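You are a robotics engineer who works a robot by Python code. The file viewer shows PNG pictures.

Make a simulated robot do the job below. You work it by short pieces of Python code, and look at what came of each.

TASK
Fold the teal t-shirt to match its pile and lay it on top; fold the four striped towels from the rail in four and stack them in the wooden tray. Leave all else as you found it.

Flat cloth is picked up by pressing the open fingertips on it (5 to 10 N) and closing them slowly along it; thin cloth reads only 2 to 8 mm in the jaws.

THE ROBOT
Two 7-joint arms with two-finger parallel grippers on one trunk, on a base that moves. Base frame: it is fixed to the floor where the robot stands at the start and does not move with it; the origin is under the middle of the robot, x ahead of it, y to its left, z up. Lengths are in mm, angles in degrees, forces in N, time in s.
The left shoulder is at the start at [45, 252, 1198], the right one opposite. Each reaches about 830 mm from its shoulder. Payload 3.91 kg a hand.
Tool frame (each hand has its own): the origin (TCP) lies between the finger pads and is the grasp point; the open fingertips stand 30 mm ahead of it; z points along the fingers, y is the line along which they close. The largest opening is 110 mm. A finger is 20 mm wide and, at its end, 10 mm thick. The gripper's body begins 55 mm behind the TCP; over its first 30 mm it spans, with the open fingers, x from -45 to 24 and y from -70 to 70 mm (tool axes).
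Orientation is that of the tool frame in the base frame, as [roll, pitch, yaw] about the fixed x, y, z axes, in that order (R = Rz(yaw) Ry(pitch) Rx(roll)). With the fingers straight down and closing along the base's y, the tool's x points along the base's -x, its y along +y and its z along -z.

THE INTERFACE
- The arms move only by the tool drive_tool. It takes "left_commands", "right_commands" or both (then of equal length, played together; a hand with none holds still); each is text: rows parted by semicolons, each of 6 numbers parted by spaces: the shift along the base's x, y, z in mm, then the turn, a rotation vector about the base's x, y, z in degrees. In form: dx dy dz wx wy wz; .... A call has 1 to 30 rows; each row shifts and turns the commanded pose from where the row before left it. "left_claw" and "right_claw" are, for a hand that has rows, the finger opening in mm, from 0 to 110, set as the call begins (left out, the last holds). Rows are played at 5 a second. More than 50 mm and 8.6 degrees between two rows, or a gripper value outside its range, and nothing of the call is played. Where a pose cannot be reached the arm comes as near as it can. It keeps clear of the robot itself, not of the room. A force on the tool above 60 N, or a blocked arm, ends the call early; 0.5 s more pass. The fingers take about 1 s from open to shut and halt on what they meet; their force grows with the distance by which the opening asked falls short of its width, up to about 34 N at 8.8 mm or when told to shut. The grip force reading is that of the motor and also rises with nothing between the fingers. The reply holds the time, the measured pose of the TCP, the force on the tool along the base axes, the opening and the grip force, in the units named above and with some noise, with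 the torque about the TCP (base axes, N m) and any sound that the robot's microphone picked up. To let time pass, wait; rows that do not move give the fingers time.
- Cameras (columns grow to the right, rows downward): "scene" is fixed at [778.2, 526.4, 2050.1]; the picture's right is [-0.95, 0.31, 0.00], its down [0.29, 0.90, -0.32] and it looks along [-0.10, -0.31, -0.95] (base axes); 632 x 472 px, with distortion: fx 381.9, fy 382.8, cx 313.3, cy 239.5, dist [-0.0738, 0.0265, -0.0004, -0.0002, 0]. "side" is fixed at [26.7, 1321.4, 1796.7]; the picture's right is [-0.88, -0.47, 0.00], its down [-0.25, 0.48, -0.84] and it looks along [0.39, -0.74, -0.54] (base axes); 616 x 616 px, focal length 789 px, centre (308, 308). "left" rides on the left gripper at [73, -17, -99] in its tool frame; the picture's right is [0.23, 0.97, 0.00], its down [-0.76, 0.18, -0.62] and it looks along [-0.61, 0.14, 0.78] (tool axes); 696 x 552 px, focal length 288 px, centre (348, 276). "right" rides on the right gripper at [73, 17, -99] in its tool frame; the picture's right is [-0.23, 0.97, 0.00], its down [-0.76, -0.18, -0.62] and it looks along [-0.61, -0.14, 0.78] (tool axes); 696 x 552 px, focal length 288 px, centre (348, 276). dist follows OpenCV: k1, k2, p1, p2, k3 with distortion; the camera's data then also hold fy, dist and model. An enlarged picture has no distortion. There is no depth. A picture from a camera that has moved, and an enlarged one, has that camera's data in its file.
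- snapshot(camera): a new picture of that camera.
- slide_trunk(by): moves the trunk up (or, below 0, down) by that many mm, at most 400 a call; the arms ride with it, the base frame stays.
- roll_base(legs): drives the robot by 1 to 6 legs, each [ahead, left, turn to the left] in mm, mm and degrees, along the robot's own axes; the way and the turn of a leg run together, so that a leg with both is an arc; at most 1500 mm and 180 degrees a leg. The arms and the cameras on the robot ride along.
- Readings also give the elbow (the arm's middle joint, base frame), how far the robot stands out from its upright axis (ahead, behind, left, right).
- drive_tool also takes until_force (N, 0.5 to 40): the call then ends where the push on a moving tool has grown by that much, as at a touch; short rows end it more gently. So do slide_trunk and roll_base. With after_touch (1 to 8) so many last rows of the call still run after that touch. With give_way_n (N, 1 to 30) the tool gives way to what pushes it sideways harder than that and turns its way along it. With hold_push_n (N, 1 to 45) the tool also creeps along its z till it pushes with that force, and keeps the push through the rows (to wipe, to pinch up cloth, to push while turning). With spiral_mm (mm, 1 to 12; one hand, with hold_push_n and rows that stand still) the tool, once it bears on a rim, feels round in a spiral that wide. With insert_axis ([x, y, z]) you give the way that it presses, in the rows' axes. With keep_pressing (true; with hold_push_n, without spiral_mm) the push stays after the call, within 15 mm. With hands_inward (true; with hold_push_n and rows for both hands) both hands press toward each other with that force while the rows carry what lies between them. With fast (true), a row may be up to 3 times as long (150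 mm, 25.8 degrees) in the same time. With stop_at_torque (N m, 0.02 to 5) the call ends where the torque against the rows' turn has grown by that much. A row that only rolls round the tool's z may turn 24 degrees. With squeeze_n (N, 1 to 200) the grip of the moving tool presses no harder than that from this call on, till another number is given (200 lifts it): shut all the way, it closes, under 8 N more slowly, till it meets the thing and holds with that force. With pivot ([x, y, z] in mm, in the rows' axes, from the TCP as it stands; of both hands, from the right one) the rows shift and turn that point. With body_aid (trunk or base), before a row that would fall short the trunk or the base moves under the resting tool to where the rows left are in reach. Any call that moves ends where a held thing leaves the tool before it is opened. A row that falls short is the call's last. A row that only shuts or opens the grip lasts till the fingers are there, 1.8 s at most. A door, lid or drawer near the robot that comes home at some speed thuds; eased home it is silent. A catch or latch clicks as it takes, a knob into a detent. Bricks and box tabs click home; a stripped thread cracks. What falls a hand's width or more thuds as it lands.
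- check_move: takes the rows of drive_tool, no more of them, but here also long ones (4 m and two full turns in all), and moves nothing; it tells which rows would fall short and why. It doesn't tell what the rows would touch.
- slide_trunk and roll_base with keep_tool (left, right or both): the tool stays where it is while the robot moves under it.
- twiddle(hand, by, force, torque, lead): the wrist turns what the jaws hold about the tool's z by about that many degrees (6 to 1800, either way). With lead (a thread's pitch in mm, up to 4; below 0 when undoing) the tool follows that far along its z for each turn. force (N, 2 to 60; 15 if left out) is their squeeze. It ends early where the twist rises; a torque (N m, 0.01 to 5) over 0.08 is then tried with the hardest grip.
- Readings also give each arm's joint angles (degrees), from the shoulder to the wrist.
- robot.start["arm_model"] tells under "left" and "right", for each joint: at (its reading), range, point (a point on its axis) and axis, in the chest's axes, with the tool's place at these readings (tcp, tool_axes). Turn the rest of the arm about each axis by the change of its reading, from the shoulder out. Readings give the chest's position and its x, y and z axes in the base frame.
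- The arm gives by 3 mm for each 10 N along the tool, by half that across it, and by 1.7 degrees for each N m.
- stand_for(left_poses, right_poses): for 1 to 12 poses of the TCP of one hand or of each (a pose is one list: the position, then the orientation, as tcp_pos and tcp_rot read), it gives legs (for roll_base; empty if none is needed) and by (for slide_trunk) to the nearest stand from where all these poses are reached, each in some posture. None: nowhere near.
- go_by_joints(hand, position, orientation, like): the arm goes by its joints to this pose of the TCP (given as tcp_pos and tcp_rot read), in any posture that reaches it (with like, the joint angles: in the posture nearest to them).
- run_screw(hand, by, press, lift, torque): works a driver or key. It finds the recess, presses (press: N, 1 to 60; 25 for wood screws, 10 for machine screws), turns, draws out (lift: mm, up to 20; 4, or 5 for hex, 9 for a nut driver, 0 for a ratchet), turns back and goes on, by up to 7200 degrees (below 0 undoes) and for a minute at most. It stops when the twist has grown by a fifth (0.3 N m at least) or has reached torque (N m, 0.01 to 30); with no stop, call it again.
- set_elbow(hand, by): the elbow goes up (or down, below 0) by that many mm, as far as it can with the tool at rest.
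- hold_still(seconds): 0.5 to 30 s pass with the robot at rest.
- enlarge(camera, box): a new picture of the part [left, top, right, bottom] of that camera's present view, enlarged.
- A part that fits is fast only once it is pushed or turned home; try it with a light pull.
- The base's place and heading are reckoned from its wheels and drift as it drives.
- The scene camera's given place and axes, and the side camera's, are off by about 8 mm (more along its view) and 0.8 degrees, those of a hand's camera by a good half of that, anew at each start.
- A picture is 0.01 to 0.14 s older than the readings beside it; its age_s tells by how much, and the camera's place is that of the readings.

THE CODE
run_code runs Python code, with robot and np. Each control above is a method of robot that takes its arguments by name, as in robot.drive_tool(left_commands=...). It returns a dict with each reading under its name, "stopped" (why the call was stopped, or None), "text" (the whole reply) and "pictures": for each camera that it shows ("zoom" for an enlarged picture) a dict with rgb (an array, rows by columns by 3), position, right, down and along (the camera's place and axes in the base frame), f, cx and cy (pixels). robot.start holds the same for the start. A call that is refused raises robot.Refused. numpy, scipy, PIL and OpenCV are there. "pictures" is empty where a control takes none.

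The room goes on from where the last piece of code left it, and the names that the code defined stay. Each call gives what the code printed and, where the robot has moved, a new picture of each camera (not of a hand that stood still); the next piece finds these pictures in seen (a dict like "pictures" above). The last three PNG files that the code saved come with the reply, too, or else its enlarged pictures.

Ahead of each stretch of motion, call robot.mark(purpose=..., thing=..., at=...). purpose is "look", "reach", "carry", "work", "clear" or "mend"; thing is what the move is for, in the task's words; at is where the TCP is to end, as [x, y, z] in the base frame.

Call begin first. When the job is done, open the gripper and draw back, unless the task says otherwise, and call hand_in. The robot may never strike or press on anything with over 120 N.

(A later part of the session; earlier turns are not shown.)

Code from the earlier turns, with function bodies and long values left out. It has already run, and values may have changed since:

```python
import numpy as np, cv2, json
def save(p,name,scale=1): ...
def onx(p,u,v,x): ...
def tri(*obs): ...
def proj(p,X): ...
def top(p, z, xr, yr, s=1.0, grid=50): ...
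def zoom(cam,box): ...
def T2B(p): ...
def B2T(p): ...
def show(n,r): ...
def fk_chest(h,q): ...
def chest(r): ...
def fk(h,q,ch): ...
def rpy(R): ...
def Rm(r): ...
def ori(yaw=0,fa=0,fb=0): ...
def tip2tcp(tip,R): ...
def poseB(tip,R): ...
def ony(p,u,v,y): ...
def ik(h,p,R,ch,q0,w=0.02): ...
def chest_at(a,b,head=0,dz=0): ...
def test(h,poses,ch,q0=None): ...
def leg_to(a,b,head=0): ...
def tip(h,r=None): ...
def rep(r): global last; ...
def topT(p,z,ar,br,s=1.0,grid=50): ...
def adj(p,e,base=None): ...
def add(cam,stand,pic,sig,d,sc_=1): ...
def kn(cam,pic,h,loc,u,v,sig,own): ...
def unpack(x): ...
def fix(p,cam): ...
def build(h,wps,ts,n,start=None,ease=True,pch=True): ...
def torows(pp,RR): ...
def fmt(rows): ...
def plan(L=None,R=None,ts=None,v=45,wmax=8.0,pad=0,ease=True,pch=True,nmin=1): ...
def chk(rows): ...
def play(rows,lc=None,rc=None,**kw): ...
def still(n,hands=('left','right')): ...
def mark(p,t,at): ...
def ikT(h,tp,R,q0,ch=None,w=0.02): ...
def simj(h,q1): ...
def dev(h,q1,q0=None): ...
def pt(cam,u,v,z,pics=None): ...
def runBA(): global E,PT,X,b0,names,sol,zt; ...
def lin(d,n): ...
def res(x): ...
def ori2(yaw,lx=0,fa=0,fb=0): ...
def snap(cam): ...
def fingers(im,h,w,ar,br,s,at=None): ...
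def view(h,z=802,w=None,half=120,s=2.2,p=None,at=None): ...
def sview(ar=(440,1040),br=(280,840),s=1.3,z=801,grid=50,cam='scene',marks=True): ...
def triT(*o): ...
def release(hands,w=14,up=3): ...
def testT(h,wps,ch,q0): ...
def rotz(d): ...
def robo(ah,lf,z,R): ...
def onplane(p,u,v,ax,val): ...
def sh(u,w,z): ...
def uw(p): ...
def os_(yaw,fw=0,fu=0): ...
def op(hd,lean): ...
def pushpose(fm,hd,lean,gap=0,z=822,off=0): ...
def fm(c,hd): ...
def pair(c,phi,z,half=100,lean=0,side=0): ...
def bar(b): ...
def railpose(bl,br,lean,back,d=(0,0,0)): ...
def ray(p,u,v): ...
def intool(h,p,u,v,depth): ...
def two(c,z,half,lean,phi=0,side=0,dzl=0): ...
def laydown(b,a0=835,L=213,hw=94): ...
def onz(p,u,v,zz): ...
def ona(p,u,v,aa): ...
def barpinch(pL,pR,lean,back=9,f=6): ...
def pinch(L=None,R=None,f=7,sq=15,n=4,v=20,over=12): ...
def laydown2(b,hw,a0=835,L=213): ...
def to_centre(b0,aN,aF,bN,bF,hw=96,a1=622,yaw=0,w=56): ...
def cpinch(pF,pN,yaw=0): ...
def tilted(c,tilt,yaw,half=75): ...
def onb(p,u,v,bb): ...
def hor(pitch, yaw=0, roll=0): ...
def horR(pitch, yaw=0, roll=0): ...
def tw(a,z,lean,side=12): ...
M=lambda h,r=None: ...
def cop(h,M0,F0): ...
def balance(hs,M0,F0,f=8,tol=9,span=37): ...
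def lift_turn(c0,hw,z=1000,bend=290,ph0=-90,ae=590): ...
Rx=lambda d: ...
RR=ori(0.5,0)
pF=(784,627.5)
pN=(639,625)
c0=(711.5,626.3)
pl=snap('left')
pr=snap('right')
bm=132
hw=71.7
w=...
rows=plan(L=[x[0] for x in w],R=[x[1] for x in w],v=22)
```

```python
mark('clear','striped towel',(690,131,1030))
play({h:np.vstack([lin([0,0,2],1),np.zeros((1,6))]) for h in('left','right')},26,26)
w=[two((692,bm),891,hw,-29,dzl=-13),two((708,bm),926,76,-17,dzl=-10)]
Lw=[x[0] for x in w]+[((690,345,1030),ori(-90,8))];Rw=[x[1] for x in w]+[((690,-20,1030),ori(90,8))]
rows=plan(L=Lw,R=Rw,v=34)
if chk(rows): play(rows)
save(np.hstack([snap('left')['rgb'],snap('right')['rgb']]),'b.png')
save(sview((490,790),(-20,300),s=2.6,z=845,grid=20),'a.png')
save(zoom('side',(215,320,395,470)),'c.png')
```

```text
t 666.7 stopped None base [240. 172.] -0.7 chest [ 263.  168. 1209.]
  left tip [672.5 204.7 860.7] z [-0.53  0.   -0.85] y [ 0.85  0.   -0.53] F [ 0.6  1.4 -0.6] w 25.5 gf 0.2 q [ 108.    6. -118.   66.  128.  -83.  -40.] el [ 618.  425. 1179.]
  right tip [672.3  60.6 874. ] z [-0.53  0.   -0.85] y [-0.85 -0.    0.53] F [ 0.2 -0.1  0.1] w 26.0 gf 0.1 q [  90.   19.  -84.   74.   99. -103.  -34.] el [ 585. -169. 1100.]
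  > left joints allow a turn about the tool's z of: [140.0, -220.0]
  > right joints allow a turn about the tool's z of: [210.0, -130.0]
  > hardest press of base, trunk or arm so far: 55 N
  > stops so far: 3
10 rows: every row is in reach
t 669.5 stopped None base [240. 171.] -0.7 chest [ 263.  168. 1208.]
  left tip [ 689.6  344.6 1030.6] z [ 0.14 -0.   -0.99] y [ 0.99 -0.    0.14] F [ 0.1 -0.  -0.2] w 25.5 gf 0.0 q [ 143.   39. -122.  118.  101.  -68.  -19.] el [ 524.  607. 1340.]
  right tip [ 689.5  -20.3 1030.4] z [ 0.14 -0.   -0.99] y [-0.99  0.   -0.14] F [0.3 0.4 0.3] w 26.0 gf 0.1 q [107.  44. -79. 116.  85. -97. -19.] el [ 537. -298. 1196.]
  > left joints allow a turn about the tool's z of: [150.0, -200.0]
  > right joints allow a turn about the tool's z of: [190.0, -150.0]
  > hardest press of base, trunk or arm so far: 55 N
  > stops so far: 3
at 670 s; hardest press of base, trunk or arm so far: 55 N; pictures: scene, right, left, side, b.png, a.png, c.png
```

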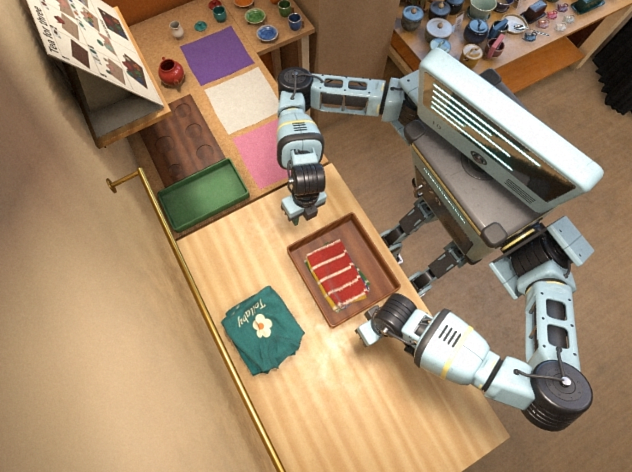

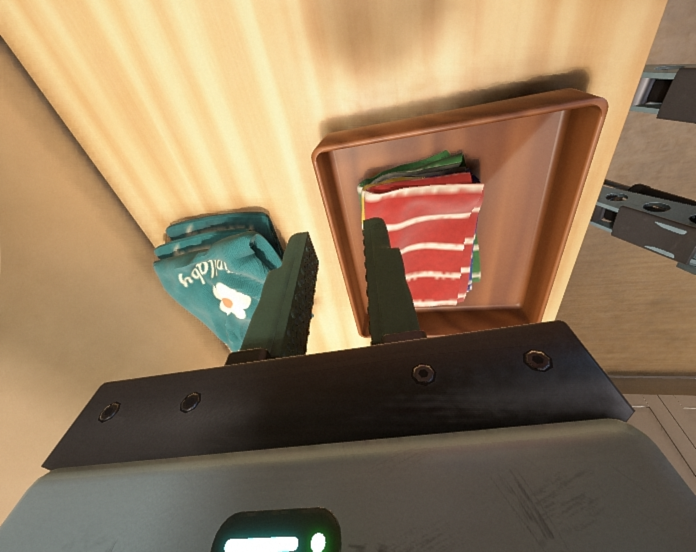

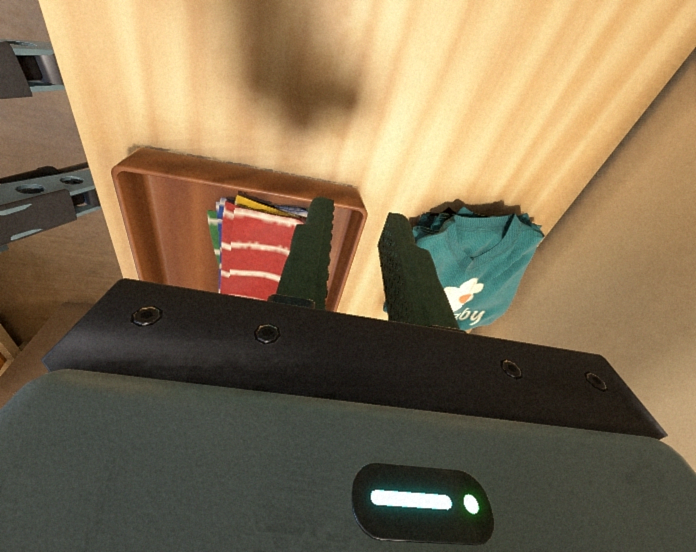

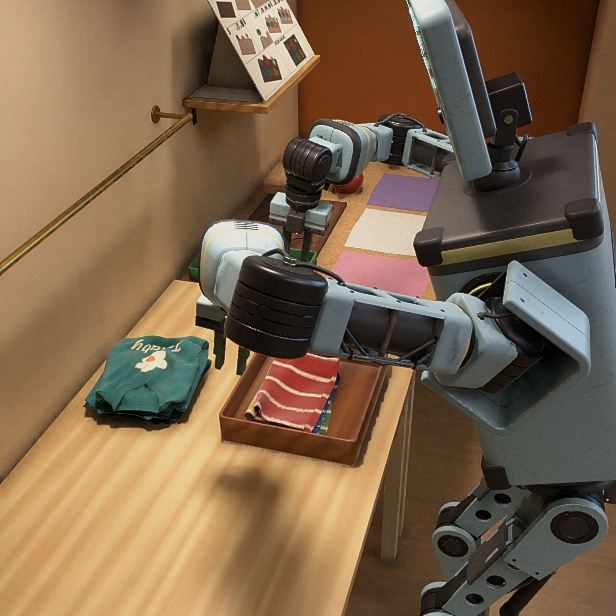

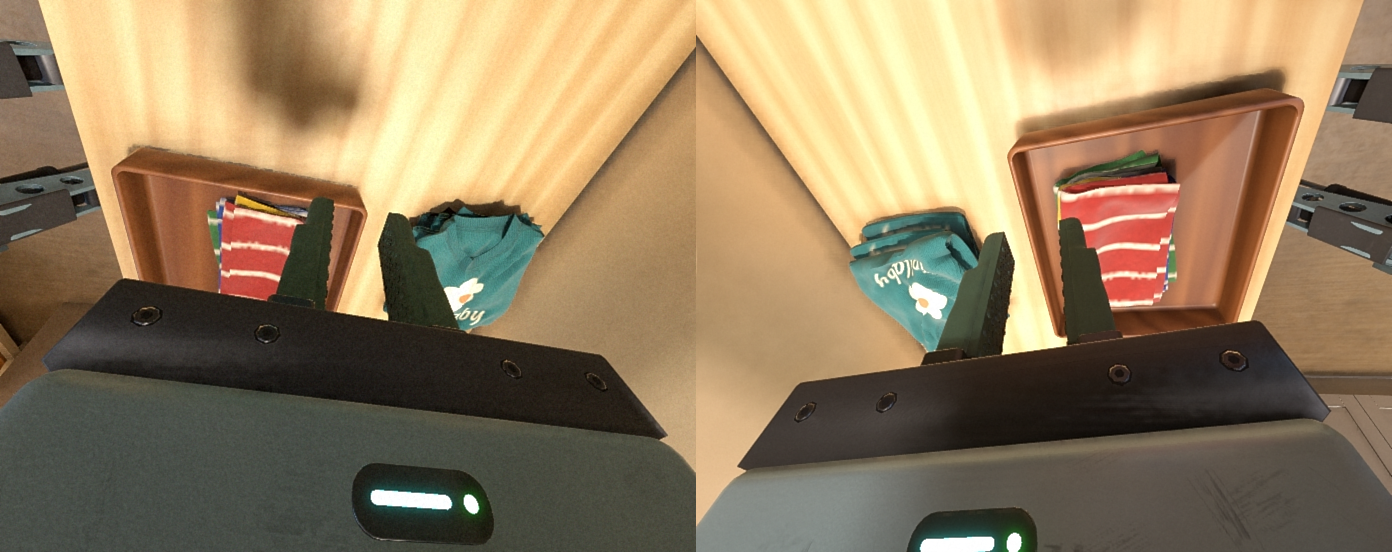

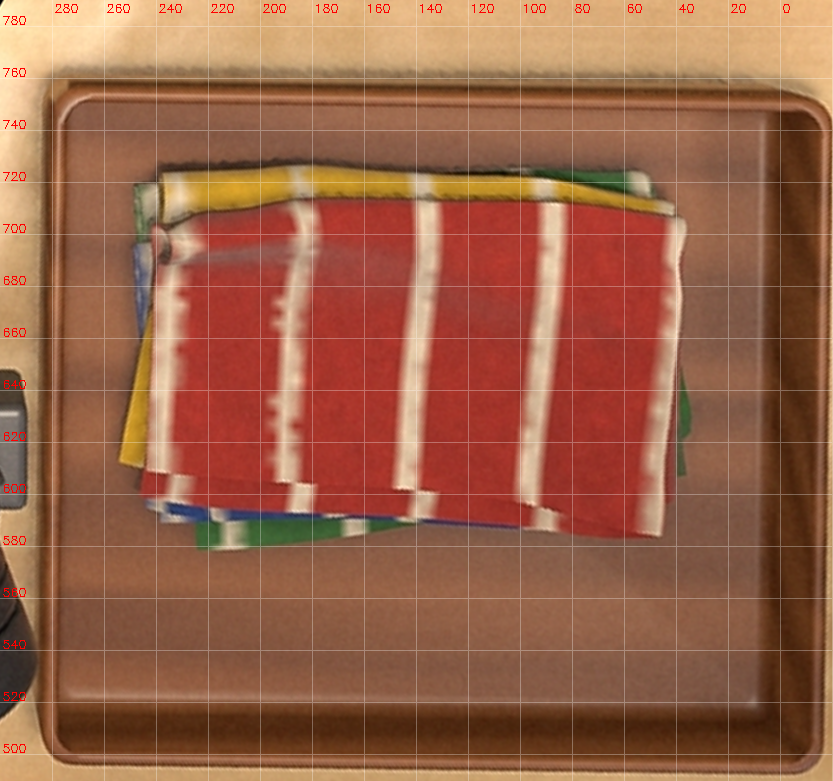

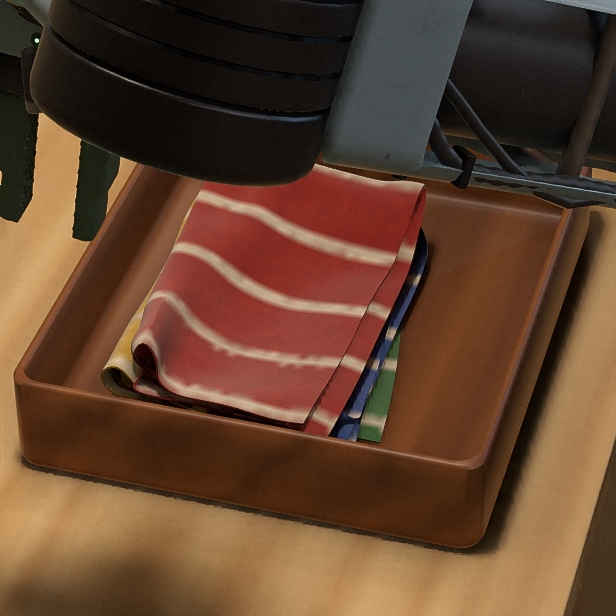

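```python
from PIL import Image
a = robot.snapshot(camera="scene")
b = robot.snapshot(camera="side")
Image.fromarray(a["pictures"]["scene"]["rgb"].astype(np.uint8)).resize((1264,944), Image.LANCZOS).save("final_scene.png")
Image.fromarray(b["pictures"]["side"]["rgb"].astype(np.uint8)).resize((1232,1232), Image.LANCZOS).save("final_side.png")
print(b["text"])
```

```text
taken
at 670 s; hardest press of base, trunk or arm so far: 55 N; pictures: final_scene.png, final_side.png
```

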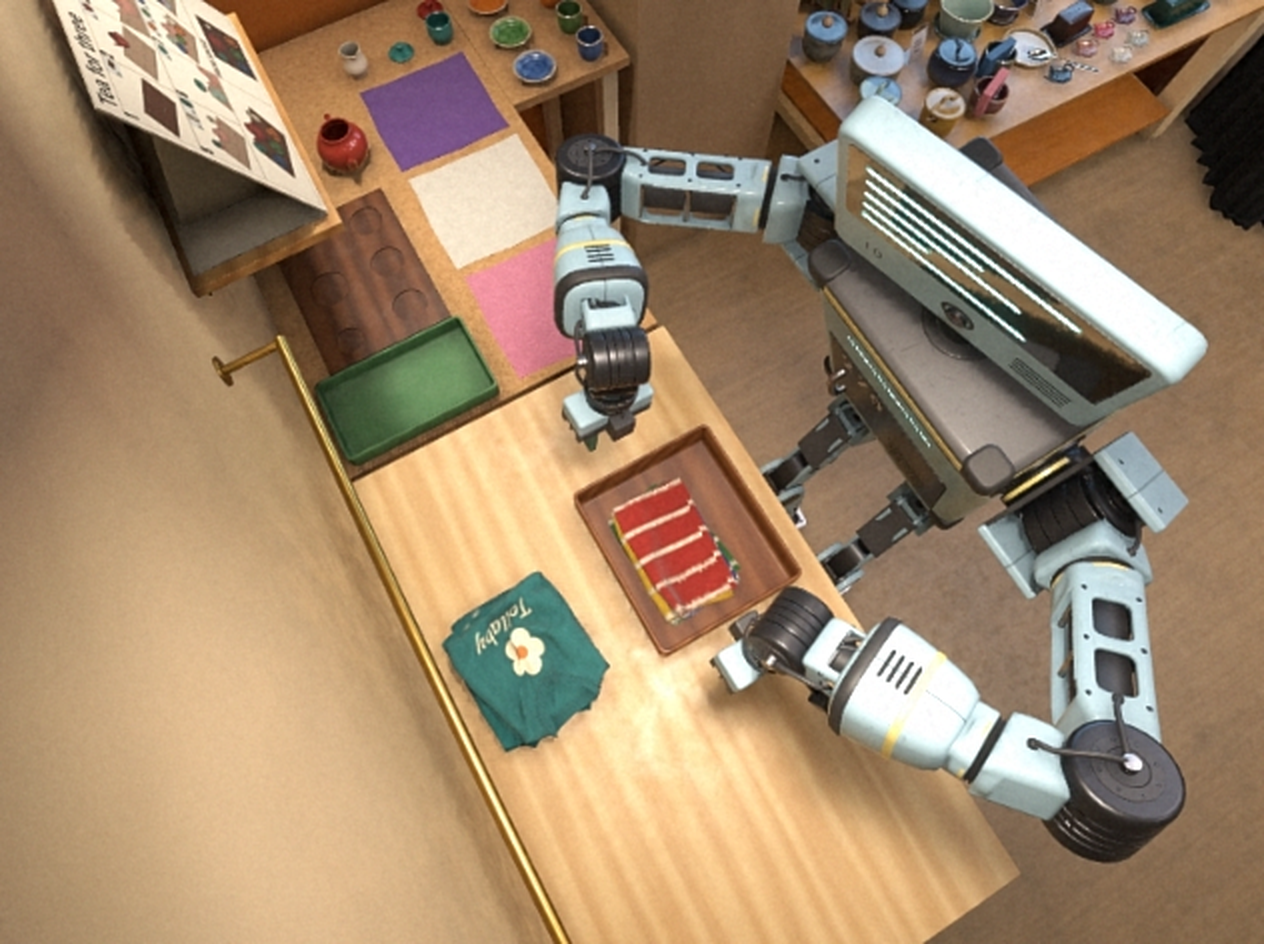

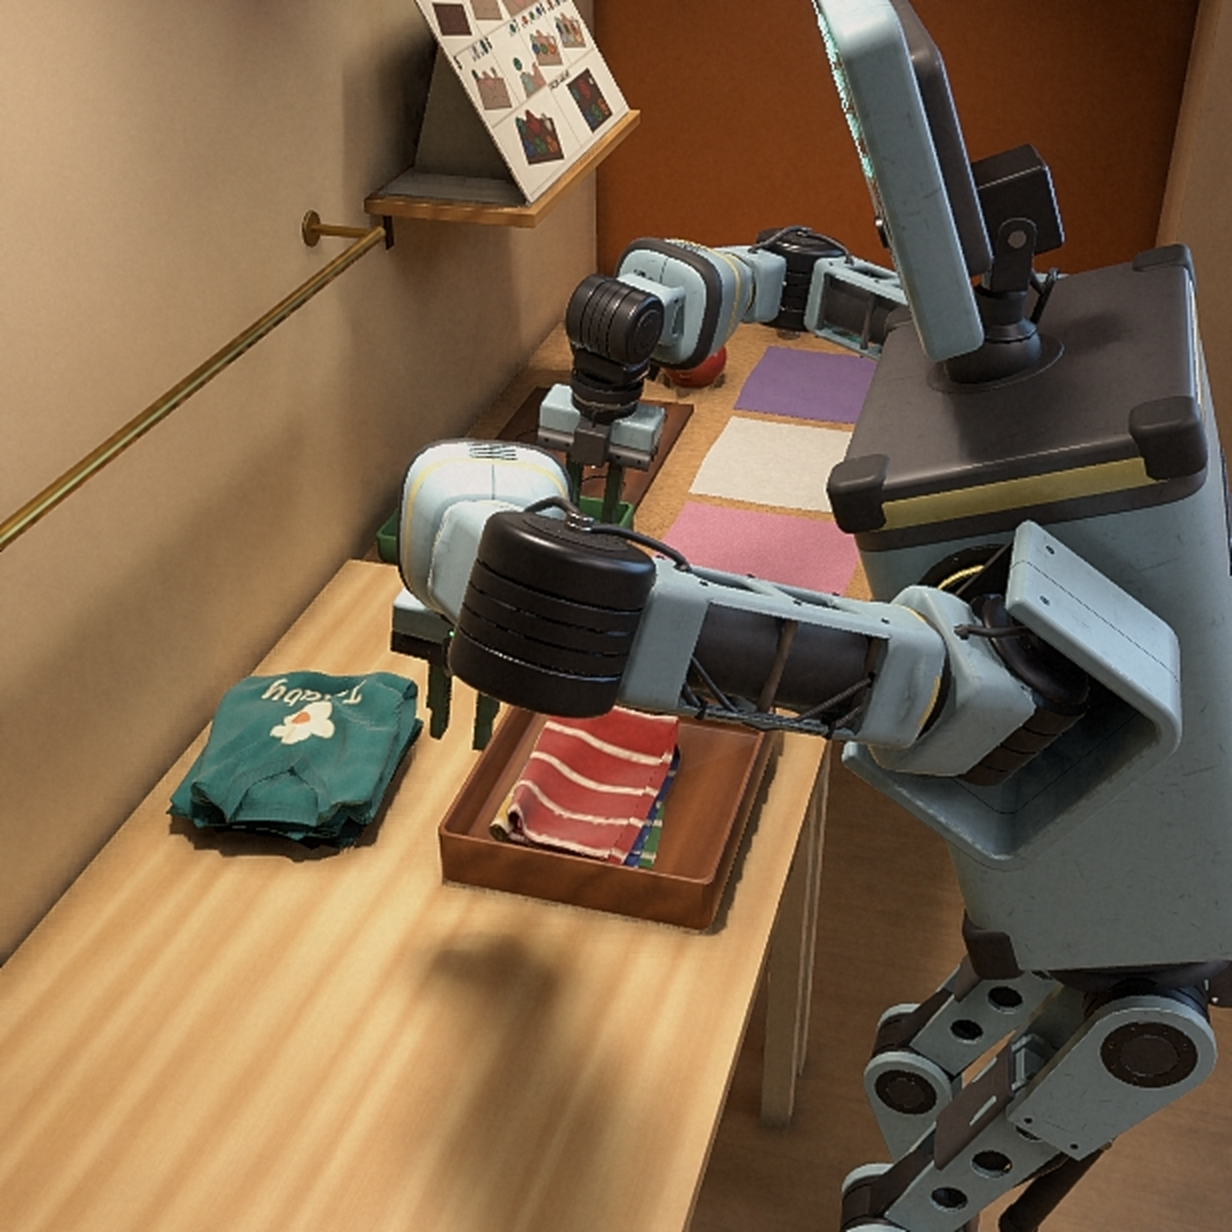

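Request:
hand_in()

```text
Handed in.
```

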